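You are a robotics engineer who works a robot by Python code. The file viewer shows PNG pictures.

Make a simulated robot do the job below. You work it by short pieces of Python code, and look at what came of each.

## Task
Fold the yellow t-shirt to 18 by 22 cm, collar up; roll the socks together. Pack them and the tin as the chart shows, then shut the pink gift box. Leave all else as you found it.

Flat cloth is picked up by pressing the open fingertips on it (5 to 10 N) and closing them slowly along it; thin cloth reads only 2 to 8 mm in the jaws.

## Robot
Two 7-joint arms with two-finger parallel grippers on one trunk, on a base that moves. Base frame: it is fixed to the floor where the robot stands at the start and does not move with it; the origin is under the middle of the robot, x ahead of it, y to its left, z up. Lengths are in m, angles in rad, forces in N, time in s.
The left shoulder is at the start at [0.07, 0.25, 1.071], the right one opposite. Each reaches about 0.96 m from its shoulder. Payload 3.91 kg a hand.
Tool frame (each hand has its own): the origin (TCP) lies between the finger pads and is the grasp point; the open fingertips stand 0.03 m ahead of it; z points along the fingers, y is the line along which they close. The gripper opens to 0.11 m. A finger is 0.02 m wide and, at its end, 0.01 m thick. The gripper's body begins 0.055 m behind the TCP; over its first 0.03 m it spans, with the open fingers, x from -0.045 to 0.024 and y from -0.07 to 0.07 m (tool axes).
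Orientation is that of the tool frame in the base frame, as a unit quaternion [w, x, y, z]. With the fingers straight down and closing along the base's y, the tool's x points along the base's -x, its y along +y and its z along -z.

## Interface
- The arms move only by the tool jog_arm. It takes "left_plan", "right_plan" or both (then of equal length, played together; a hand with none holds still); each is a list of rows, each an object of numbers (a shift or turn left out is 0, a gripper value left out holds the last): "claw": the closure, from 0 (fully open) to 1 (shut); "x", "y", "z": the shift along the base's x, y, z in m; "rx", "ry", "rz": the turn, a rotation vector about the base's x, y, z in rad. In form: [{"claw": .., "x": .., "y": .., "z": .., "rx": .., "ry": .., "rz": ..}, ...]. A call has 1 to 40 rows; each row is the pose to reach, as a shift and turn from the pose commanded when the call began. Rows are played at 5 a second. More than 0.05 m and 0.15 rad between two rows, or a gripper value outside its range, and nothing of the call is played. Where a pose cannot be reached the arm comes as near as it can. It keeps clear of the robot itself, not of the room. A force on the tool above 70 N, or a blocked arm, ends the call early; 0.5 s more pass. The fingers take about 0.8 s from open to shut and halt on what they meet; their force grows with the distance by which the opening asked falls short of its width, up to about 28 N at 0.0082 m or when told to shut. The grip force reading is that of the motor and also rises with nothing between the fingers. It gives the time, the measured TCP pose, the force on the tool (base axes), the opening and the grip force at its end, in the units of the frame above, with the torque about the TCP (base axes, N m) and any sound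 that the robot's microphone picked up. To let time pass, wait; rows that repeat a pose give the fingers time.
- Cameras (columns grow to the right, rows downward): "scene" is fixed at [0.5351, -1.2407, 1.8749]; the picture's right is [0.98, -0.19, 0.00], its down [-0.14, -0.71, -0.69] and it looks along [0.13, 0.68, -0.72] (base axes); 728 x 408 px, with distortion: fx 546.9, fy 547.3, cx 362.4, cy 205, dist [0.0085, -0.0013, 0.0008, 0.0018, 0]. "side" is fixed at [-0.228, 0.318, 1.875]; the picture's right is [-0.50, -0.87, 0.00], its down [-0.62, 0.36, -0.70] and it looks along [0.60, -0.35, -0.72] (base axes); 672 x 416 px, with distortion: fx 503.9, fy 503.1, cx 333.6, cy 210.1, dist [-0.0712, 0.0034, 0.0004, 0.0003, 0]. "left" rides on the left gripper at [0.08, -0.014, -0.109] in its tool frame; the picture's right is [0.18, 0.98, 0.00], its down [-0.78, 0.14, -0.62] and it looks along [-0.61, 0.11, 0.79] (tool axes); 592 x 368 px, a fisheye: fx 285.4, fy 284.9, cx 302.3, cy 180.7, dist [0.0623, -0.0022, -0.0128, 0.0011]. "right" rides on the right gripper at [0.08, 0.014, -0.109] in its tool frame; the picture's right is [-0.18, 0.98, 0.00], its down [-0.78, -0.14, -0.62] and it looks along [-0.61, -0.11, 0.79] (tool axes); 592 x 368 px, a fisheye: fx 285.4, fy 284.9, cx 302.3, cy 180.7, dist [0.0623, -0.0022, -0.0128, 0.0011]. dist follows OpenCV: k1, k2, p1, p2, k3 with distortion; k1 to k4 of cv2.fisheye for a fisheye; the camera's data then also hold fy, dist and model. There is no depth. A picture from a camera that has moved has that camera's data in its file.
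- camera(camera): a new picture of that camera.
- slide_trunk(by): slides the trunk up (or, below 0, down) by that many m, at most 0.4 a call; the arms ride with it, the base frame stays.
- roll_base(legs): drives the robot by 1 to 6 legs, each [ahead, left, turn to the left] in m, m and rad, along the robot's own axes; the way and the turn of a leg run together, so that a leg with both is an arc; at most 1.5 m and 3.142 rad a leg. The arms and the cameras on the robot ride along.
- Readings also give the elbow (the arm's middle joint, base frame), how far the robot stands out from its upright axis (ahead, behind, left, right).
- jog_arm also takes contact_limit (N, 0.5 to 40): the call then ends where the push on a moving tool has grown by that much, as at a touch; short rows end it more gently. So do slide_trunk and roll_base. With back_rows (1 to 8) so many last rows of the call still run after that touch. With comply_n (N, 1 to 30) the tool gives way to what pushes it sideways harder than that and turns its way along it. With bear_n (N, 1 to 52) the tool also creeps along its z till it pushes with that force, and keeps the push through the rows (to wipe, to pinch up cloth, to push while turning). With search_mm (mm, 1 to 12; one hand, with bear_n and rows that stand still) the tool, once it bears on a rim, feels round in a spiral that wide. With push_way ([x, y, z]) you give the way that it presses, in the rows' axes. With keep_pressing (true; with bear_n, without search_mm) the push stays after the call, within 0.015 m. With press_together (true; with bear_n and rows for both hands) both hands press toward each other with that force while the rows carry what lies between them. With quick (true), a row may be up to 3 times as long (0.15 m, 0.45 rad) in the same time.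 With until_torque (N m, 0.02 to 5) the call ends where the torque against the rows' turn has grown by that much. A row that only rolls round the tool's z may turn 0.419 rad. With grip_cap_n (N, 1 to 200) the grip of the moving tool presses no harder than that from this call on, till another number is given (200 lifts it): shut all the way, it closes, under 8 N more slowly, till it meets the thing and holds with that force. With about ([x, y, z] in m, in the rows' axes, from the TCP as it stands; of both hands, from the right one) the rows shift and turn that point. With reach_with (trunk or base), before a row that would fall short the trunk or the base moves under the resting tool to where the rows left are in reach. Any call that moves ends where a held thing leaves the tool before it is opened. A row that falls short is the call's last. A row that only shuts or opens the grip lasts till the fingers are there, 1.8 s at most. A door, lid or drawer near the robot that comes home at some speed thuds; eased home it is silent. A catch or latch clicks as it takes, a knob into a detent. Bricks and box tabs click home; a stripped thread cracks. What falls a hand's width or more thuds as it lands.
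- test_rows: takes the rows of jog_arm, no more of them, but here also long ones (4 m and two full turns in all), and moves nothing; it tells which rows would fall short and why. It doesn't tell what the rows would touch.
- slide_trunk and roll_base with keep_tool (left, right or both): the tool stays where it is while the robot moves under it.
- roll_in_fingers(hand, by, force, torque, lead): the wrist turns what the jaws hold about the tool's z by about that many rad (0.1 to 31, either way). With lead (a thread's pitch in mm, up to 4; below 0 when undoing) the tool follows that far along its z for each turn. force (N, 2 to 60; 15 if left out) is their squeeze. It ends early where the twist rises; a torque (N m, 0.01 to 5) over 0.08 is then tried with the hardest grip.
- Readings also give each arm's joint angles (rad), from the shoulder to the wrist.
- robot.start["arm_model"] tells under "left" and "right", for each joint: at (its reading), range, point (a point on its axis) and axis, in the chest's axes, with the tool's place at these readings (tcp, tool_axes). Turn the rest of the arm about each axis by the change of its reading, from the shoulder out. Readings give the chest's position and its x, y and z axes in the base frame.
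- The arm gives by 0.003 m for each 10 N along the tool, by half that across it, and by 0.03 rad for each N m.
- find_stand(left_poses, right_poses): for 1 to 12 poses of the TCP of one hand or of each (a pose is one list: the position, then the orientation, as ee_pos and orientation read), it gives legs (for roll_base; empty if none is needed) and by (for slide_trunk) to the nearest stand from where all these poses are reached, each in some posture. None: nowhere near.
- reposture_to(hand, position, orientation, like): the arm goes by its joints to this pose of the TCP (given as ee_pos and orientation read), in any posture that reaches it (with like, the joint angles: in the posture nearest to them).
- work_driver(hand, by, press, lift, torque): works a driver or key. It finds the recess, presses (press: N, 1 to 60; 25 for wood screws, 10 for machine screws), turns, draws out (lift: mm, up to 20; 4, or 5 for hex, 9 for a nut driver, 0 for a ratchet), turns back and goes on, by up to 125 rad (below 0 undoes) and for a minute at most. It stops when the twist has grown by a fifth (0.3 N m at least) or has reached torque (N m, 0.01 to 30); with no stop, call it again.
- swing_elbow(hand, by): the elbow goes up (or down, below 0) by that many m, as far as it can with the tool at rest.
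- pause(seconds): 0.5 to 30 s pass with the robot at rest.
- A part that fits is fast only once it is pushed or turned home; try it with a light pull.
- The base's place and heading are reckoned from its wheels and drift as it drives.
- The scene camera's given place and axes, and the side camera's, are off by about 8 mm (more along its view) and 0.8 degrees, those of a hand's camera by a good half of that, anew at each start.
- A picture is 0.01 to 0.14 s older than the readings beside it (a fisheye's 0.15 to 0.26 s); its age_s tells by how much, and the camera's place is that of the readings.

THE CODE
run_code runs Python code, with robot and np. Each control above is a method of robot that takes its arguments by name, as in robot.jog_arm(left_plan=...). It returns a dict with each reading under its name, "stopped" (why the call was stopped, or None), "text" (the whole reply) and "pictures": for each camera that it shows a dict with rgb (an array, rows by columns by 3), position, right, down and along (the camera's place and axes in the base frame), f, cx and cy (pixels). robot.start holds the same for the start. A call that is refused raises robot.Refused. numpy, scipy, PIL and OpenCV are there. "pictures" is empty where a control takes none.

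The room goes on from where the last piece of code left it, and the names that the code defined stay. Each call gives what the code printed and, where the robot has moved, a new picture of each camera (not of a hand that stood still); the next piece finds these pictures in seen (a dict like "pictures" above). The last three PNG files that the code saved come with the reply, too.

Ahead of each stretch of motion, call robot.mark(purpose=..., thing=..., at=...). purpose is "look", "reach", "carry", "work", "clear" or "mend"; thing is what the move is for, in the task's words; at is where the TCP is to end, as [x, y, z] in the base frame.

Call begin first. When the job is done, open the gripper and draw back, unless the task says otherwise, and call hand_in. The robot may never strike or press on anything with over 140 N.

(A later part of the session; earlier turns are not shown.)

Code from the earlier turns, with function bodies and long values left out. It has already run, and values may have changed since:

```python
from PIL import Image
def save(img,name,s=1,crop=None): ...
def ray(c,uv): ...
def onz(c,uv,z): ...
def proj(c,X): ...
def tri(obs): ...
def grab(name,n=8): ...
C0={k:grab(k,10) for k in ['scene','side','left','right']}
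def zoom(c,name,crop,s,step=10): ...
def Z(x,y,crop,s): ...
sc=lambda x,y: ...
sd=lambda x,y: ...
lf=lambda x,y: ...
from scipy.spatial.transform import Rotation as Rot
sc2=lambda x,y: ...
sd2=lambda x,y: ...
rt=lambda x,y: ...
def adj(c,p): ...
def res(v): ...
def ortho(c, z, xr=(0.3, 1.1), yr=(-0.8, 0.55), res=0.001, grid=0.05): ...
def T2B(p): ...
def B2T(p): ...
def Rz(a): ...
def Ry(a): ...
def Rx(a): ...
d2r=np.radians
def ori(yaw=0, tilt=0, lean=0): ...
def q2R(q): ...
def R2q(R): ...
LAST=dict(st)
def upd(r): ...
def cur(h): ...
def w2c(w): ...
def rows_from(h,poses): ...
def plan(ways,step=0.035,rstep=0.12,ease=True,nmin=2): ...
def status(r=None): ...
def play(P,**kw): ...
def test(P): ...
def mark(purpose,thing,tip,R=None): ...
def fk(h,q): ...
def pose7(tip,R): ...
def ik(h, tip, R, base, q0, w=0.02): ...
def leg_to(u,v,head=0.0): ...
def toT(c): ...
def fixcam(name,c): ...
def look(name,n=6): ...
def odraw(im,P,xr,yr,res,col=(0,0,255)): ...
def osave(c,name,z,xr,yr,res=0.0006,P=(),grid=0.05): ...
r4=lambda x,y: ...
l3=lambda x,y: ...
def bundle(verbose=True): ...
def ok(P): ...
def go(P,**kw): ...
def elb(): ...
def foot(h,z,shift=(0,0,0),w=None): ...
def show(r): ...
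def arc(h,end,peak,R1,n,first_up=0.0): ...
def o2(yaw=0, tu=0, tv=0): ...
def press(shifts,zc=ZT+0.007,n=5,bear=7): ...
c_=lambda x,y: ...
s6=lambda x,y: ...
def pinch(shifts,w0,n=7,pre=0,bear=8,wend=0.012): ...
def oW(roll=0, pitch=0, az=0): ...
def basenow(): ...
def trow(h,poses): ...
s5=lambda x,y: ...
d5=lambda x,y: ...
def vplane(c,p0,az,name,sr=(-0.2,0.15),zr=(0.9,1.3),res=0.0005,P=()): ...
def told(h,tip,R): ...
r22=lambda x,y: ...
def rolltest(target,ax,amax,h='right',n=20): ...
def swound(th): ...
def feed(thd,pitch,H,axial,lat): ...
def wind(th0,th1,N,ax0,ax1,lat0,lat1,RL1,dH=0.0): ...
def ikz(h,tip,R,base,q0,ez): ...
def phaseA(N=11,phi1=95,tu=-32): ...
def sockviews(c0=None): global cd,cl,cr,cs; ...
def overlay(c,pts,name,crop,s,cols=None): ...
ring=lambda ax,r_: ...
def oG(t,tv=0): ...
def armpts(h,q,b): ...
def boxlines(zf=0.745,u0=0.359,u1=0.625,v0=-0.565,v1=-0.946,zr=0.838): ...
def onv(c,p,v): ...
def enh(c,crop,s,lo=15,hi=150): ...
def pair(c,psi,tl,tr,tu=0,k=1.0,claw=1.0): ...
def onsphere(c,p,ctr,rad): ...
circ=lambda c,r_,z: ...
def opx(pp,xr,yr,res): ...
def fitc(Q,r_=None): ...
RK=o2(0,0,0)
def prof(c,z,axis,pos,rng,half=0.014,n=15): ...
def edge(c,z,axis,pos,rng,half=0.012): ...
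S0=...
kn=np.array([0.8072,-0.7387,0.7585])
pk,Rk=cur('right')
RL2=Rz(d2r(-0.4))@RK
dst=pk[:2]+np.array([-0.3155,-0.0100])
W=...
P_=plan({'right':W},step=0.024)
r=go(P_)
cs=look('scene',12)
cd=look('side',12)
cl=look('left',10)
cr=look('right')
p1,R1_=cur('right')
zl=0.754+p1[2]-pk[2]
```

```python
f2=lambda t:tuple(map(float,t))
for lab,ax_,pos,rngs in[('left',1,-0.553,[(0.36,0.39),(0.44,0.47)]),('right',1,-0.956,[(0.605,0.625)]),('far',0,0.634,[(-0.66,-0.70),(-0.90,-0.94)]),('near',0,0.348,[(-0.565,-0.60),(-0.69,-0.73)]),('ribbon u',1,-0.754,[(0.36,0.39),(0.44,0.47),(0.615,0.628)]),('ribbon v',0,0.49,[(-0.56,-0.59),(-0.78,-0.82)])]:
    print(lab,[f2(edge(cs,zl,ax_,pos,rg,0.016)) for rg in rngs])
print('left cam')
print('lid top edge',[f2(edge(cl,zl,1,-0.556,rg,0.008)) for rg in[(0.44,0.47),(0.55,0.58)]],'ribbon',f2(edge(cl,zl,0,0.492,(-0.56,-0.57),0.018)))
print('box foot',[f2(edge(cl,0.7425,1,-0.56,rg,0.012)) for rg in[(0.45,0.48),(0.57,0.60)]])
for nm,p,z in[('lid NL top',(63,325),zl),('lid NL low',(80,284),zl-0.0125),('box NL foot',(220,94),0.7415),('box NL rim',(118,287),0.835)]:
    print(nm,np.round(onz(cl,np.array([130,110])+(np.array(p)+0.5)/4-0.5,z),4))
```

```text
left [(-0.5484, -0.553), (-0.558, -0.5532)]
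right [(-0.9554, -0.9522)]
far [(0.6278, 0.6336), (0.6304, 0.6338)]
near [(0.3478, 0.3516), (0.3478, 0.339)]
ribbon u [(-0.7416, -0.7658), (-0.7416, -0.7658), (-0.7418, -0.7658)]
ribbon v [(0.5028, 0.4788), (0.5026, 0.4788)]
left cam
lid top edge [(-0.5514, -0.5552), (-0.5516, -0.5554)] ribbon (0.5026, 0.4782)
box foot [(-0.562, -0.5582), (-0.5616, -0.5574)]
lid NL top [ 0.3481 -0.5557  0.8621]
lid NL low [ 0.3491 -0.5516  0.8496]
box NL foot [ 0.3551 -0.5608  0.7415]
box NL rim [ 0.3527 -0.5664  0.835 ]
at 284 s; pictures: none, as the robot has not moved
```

```python
p1,_=cur('right');xy=p1[:2]+np.array([0.0019,-0.0011]);RL3=Rz(d2r(-0.33))@Rk
PR=[(np.array([xy[0],xy[1],z]),RL3,None) for z in(0.863,0.859,0.856,0.853,0.850,0.847,0.845,0.843,0.841,0.839)]
mark('carry','lid of the pink gift box',(xy[0],xy[1],0.845),RL3)
r=go({'right':PR},contact_limit=5);status(r)
cs=look('scene',12);cl=look('left',10);cr=look('right')
p1,R1_=cur('right');zl=0.754+p1[2]-pk[2];print('lid top z',zl,'torque',LAST.get('right_contact_torque'),[k for k in LAST if 'torq' in k])
Image.fromarray(enh(cl,(130,110,440,250),4,10,220)).save('b.png')
zoom(cs,'a.png',(255,215,495,408),4)
```

```text
STOPPED stopped in row 10 (right hand): the force on the tool changed by as much as was asked; the commanded pose now lies on the row's line, as far along as the tool got
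  > right joints allow a turn about the tool's z of: [1.571, -4.538]
  > stopped in row 10 (right hand): the force on the tool changed by as much as was asked; the commanded pose now lies on the row's line, as far along as the tool got
STOPPED stopped in row 10 (right hand): the force on the tool changed by as much as was asked; the commanded pose now lies on the row's line, as far along as the tool got
left tip [ 0.4952 -0.4109  0.9294] z [ 0.   -0.09 -1.  ] y [ 1. -0.  0.] w 0.0723 F [0.0, 0.6, -0.1] g 0.1 q [ 1.74  0.98 -1.83  2.39  1.56 -1.33 -0.17]
right tip [ 0.4936 -0.7507  0.8454] z [ 0.  0. -1.] y [0. 1. 0.] w 0.0289 F [1.0, 0.3, -0.3] g 27.9 q [ 1.08  0.76 -1.39  2.31  1.2  -1.68  1.5 ]
lid top z 0.8413000600137344 torque None ['left_torque', 'right_torque']
at 287 s; pictures: scene, right, side, b.png, a.png
```

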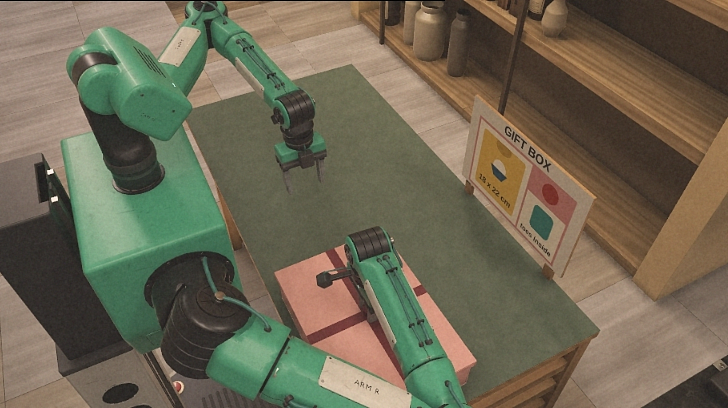

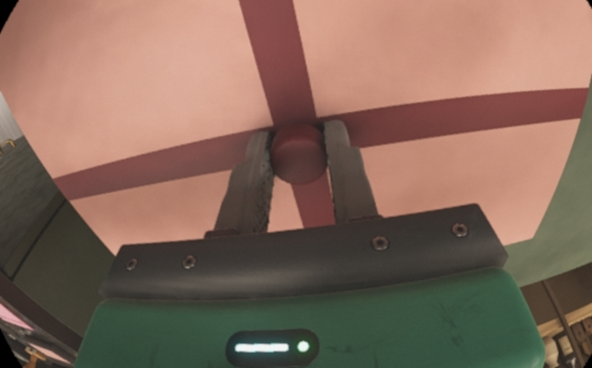

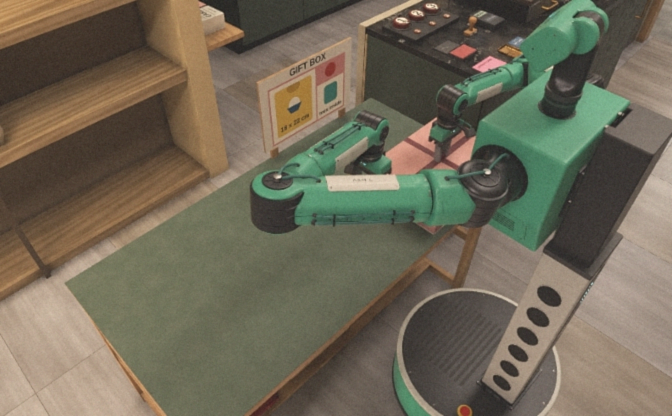

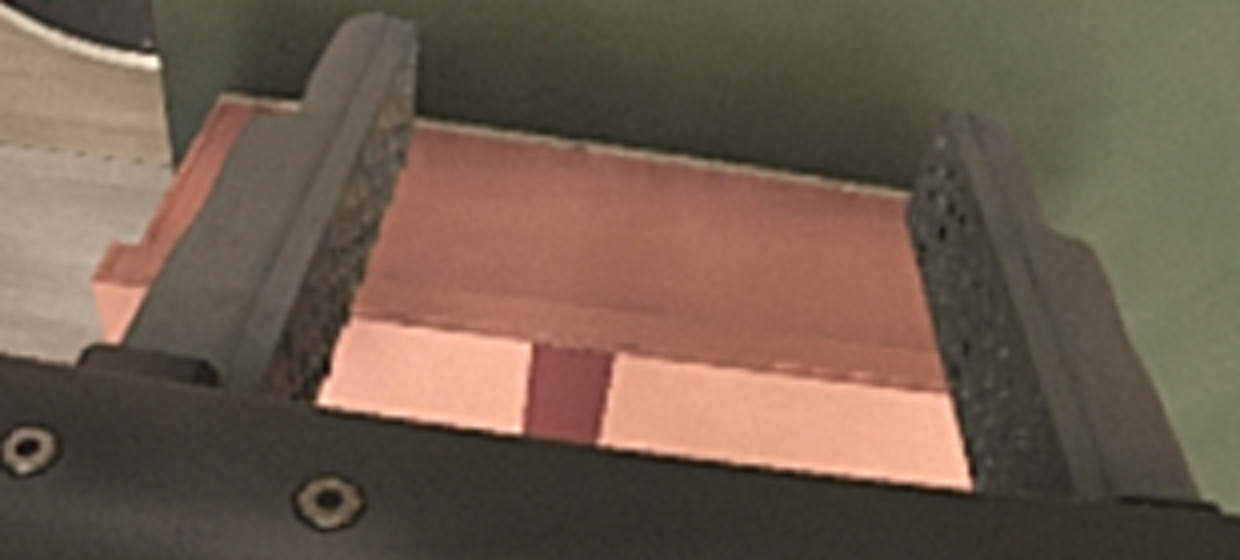

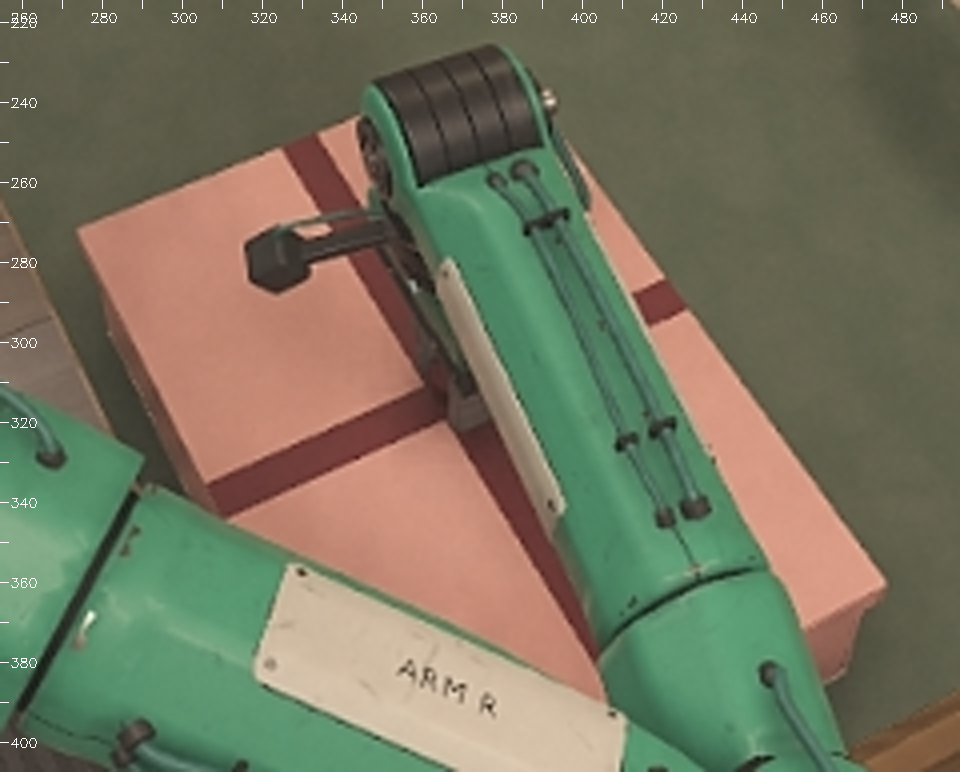

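```python
p0,R_0=cur('right');dn=np.array([0,0,-0.0004])
PR=[(p0+dn,R_0,w2c(0.026)),(p0+dn,R_0,w2c(0.038)),(p0+dn,R_0,w2c(0.052)),(p0+np.array([0,0,0.012]),R_0,w2c(0.065)),(p0+np.array([0.001,0,0.036]),R_0,w2c(0.08)),(p0+np.array([0.006,-0.008,0.068]),R_0,w2c(0.095)),
    (p0+np.array([0.016,-0.026,0.102]),R_0,0.0),(p0+np.array([0.030,-0.054,0.132]),R_0,0.0),(p0+np.array([0.046,-0.088,0.155]),R_0,0.0),(p0+np.array([0.061,-0.124,0.171]),R_0,0.0),(p0+np.array([0.073,-0.155,0.181]),R_0,0.0),(p0+np.array([0.079,-0.171,0.185]),R_0,0.0)]
mark('clear','pink gift box',PR[-1][0],R_0)
r=go({'right':PR});status(r);elb()
cs=look('scene',12);cd=look('side',12);cl=look('left',10);cr=look('right')
for lab,ax_,pos,rngs in[('left',1,-0.555,[(0.36,0.39),(0.58,0.62)]),('far',0,0.635,[(-0.58,-0.62),(-0.68,-0.72)]),('near',0,0.35,[(-0.565,-0.60),(-0.69,-0.73)]),('ribbon u',1,-0.755,[(0.37,0.40),(0.44,0.47)]),('ribbon v',0,0.492,[(-0.57,-0.60),(-0.68,-0.71)])]:
    print(lab,[f2(edge(cs,0.841,ax_,pos,rg,0.016)) for rg in rngs])
Image.fromarray(np.vstack([S0['rgb'],cs['rgb']])).save('a.png')
Image.fromarray(np.vstack([C0['side']['rgb'],cd['rgb']])).save('b.png')
```

```text
> right joints allow a turn about the tool's z of: [1.92, -4.014]
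left tip [ 0.4951 -0.4114  0.9296] z [ 0.   -0.09 -1.  ] y [ 1. -0.  0.] w 0.0723 F [0.3, 0.6, 0.0] g 0.0 q [ 1.74  0.98 -1.83  2.39  1.56 -1.33 -0.17]
right tip [ 0.5721 -0.9209  1.03  ] z [-0. -0. -1.] y [ 0.  1. -0.] w 0.11 F [0.7, -0.1, 0.3] g 0.0 q [ 1.4   1.12 -1.13  2.13  1.66 -1.85  1.01]
elbows [ 0.4113 -0.0321  1.2061] [ 0.3639 -1.2061  1.148 ] chest z 1.1704
left [(-0.5506, -0.5552), (-0.5586, -0.5538)]
far [(0.6386, 0.6344), (0.6468, 0.6414)]
near [(0.3482, 0.3524), (0.3496, 0.3532)]
ribbon u [(-0.7436, -0.7678), (-0.7432, -0.7674)]
ribbon v [(0.5036, 0.4798), (0.5046, 0.4806)]
at 291 s; pictures: scene, right, side, a.png, b.png
```

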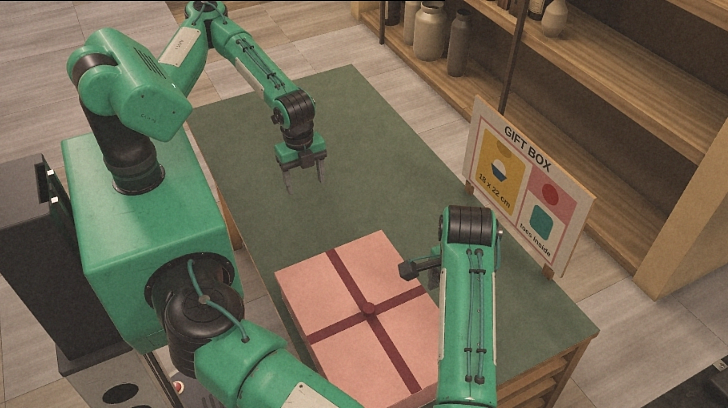

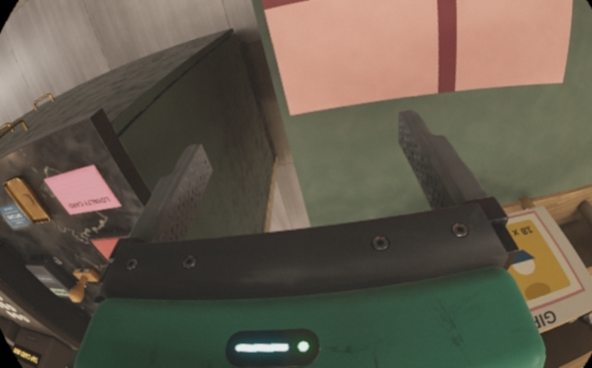

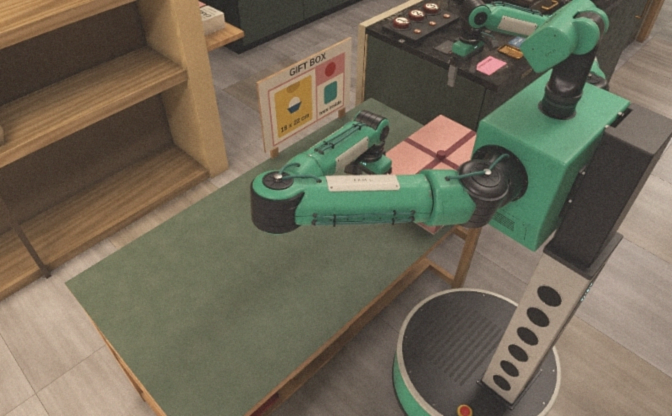

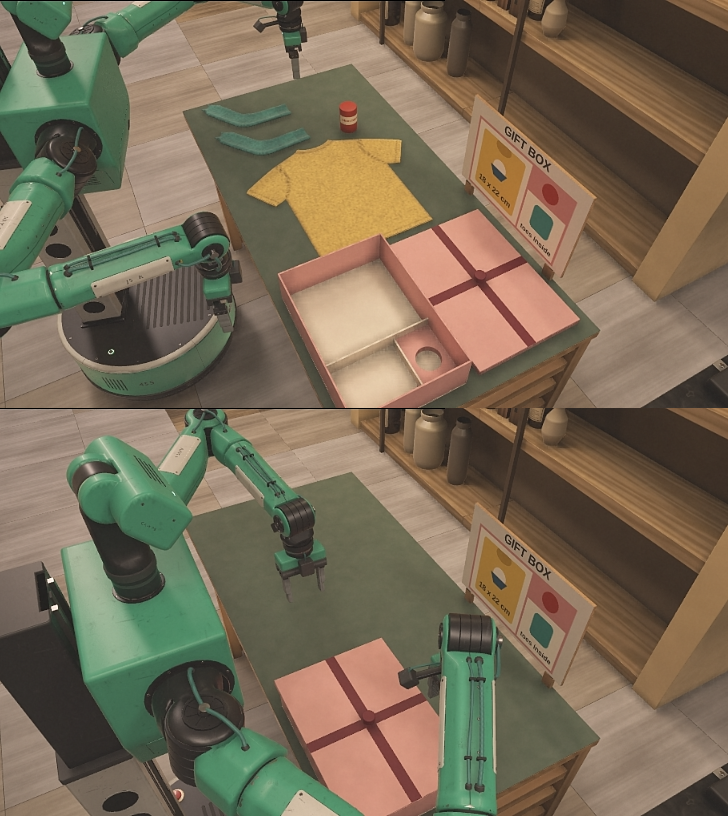

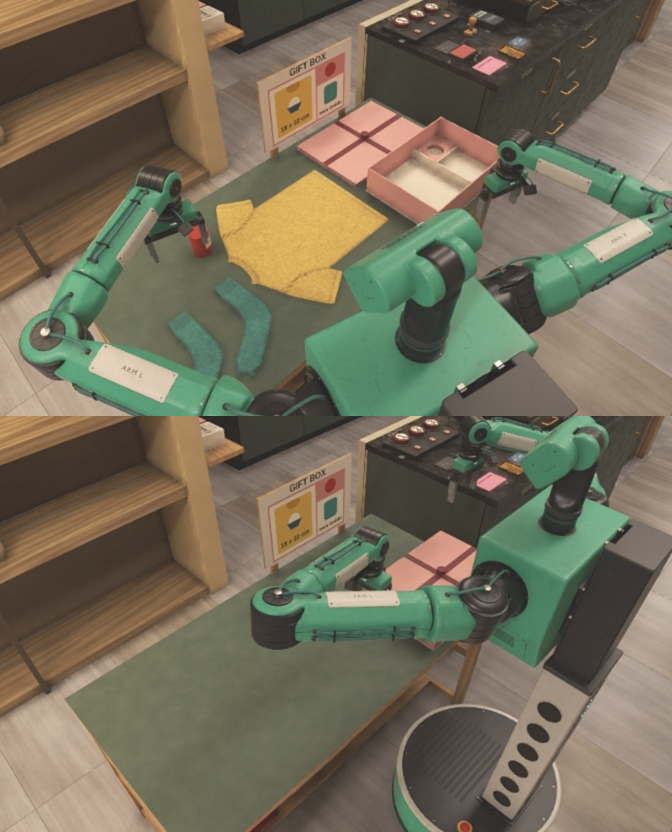

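Request:
hand_in()

```text
Handed in.
```

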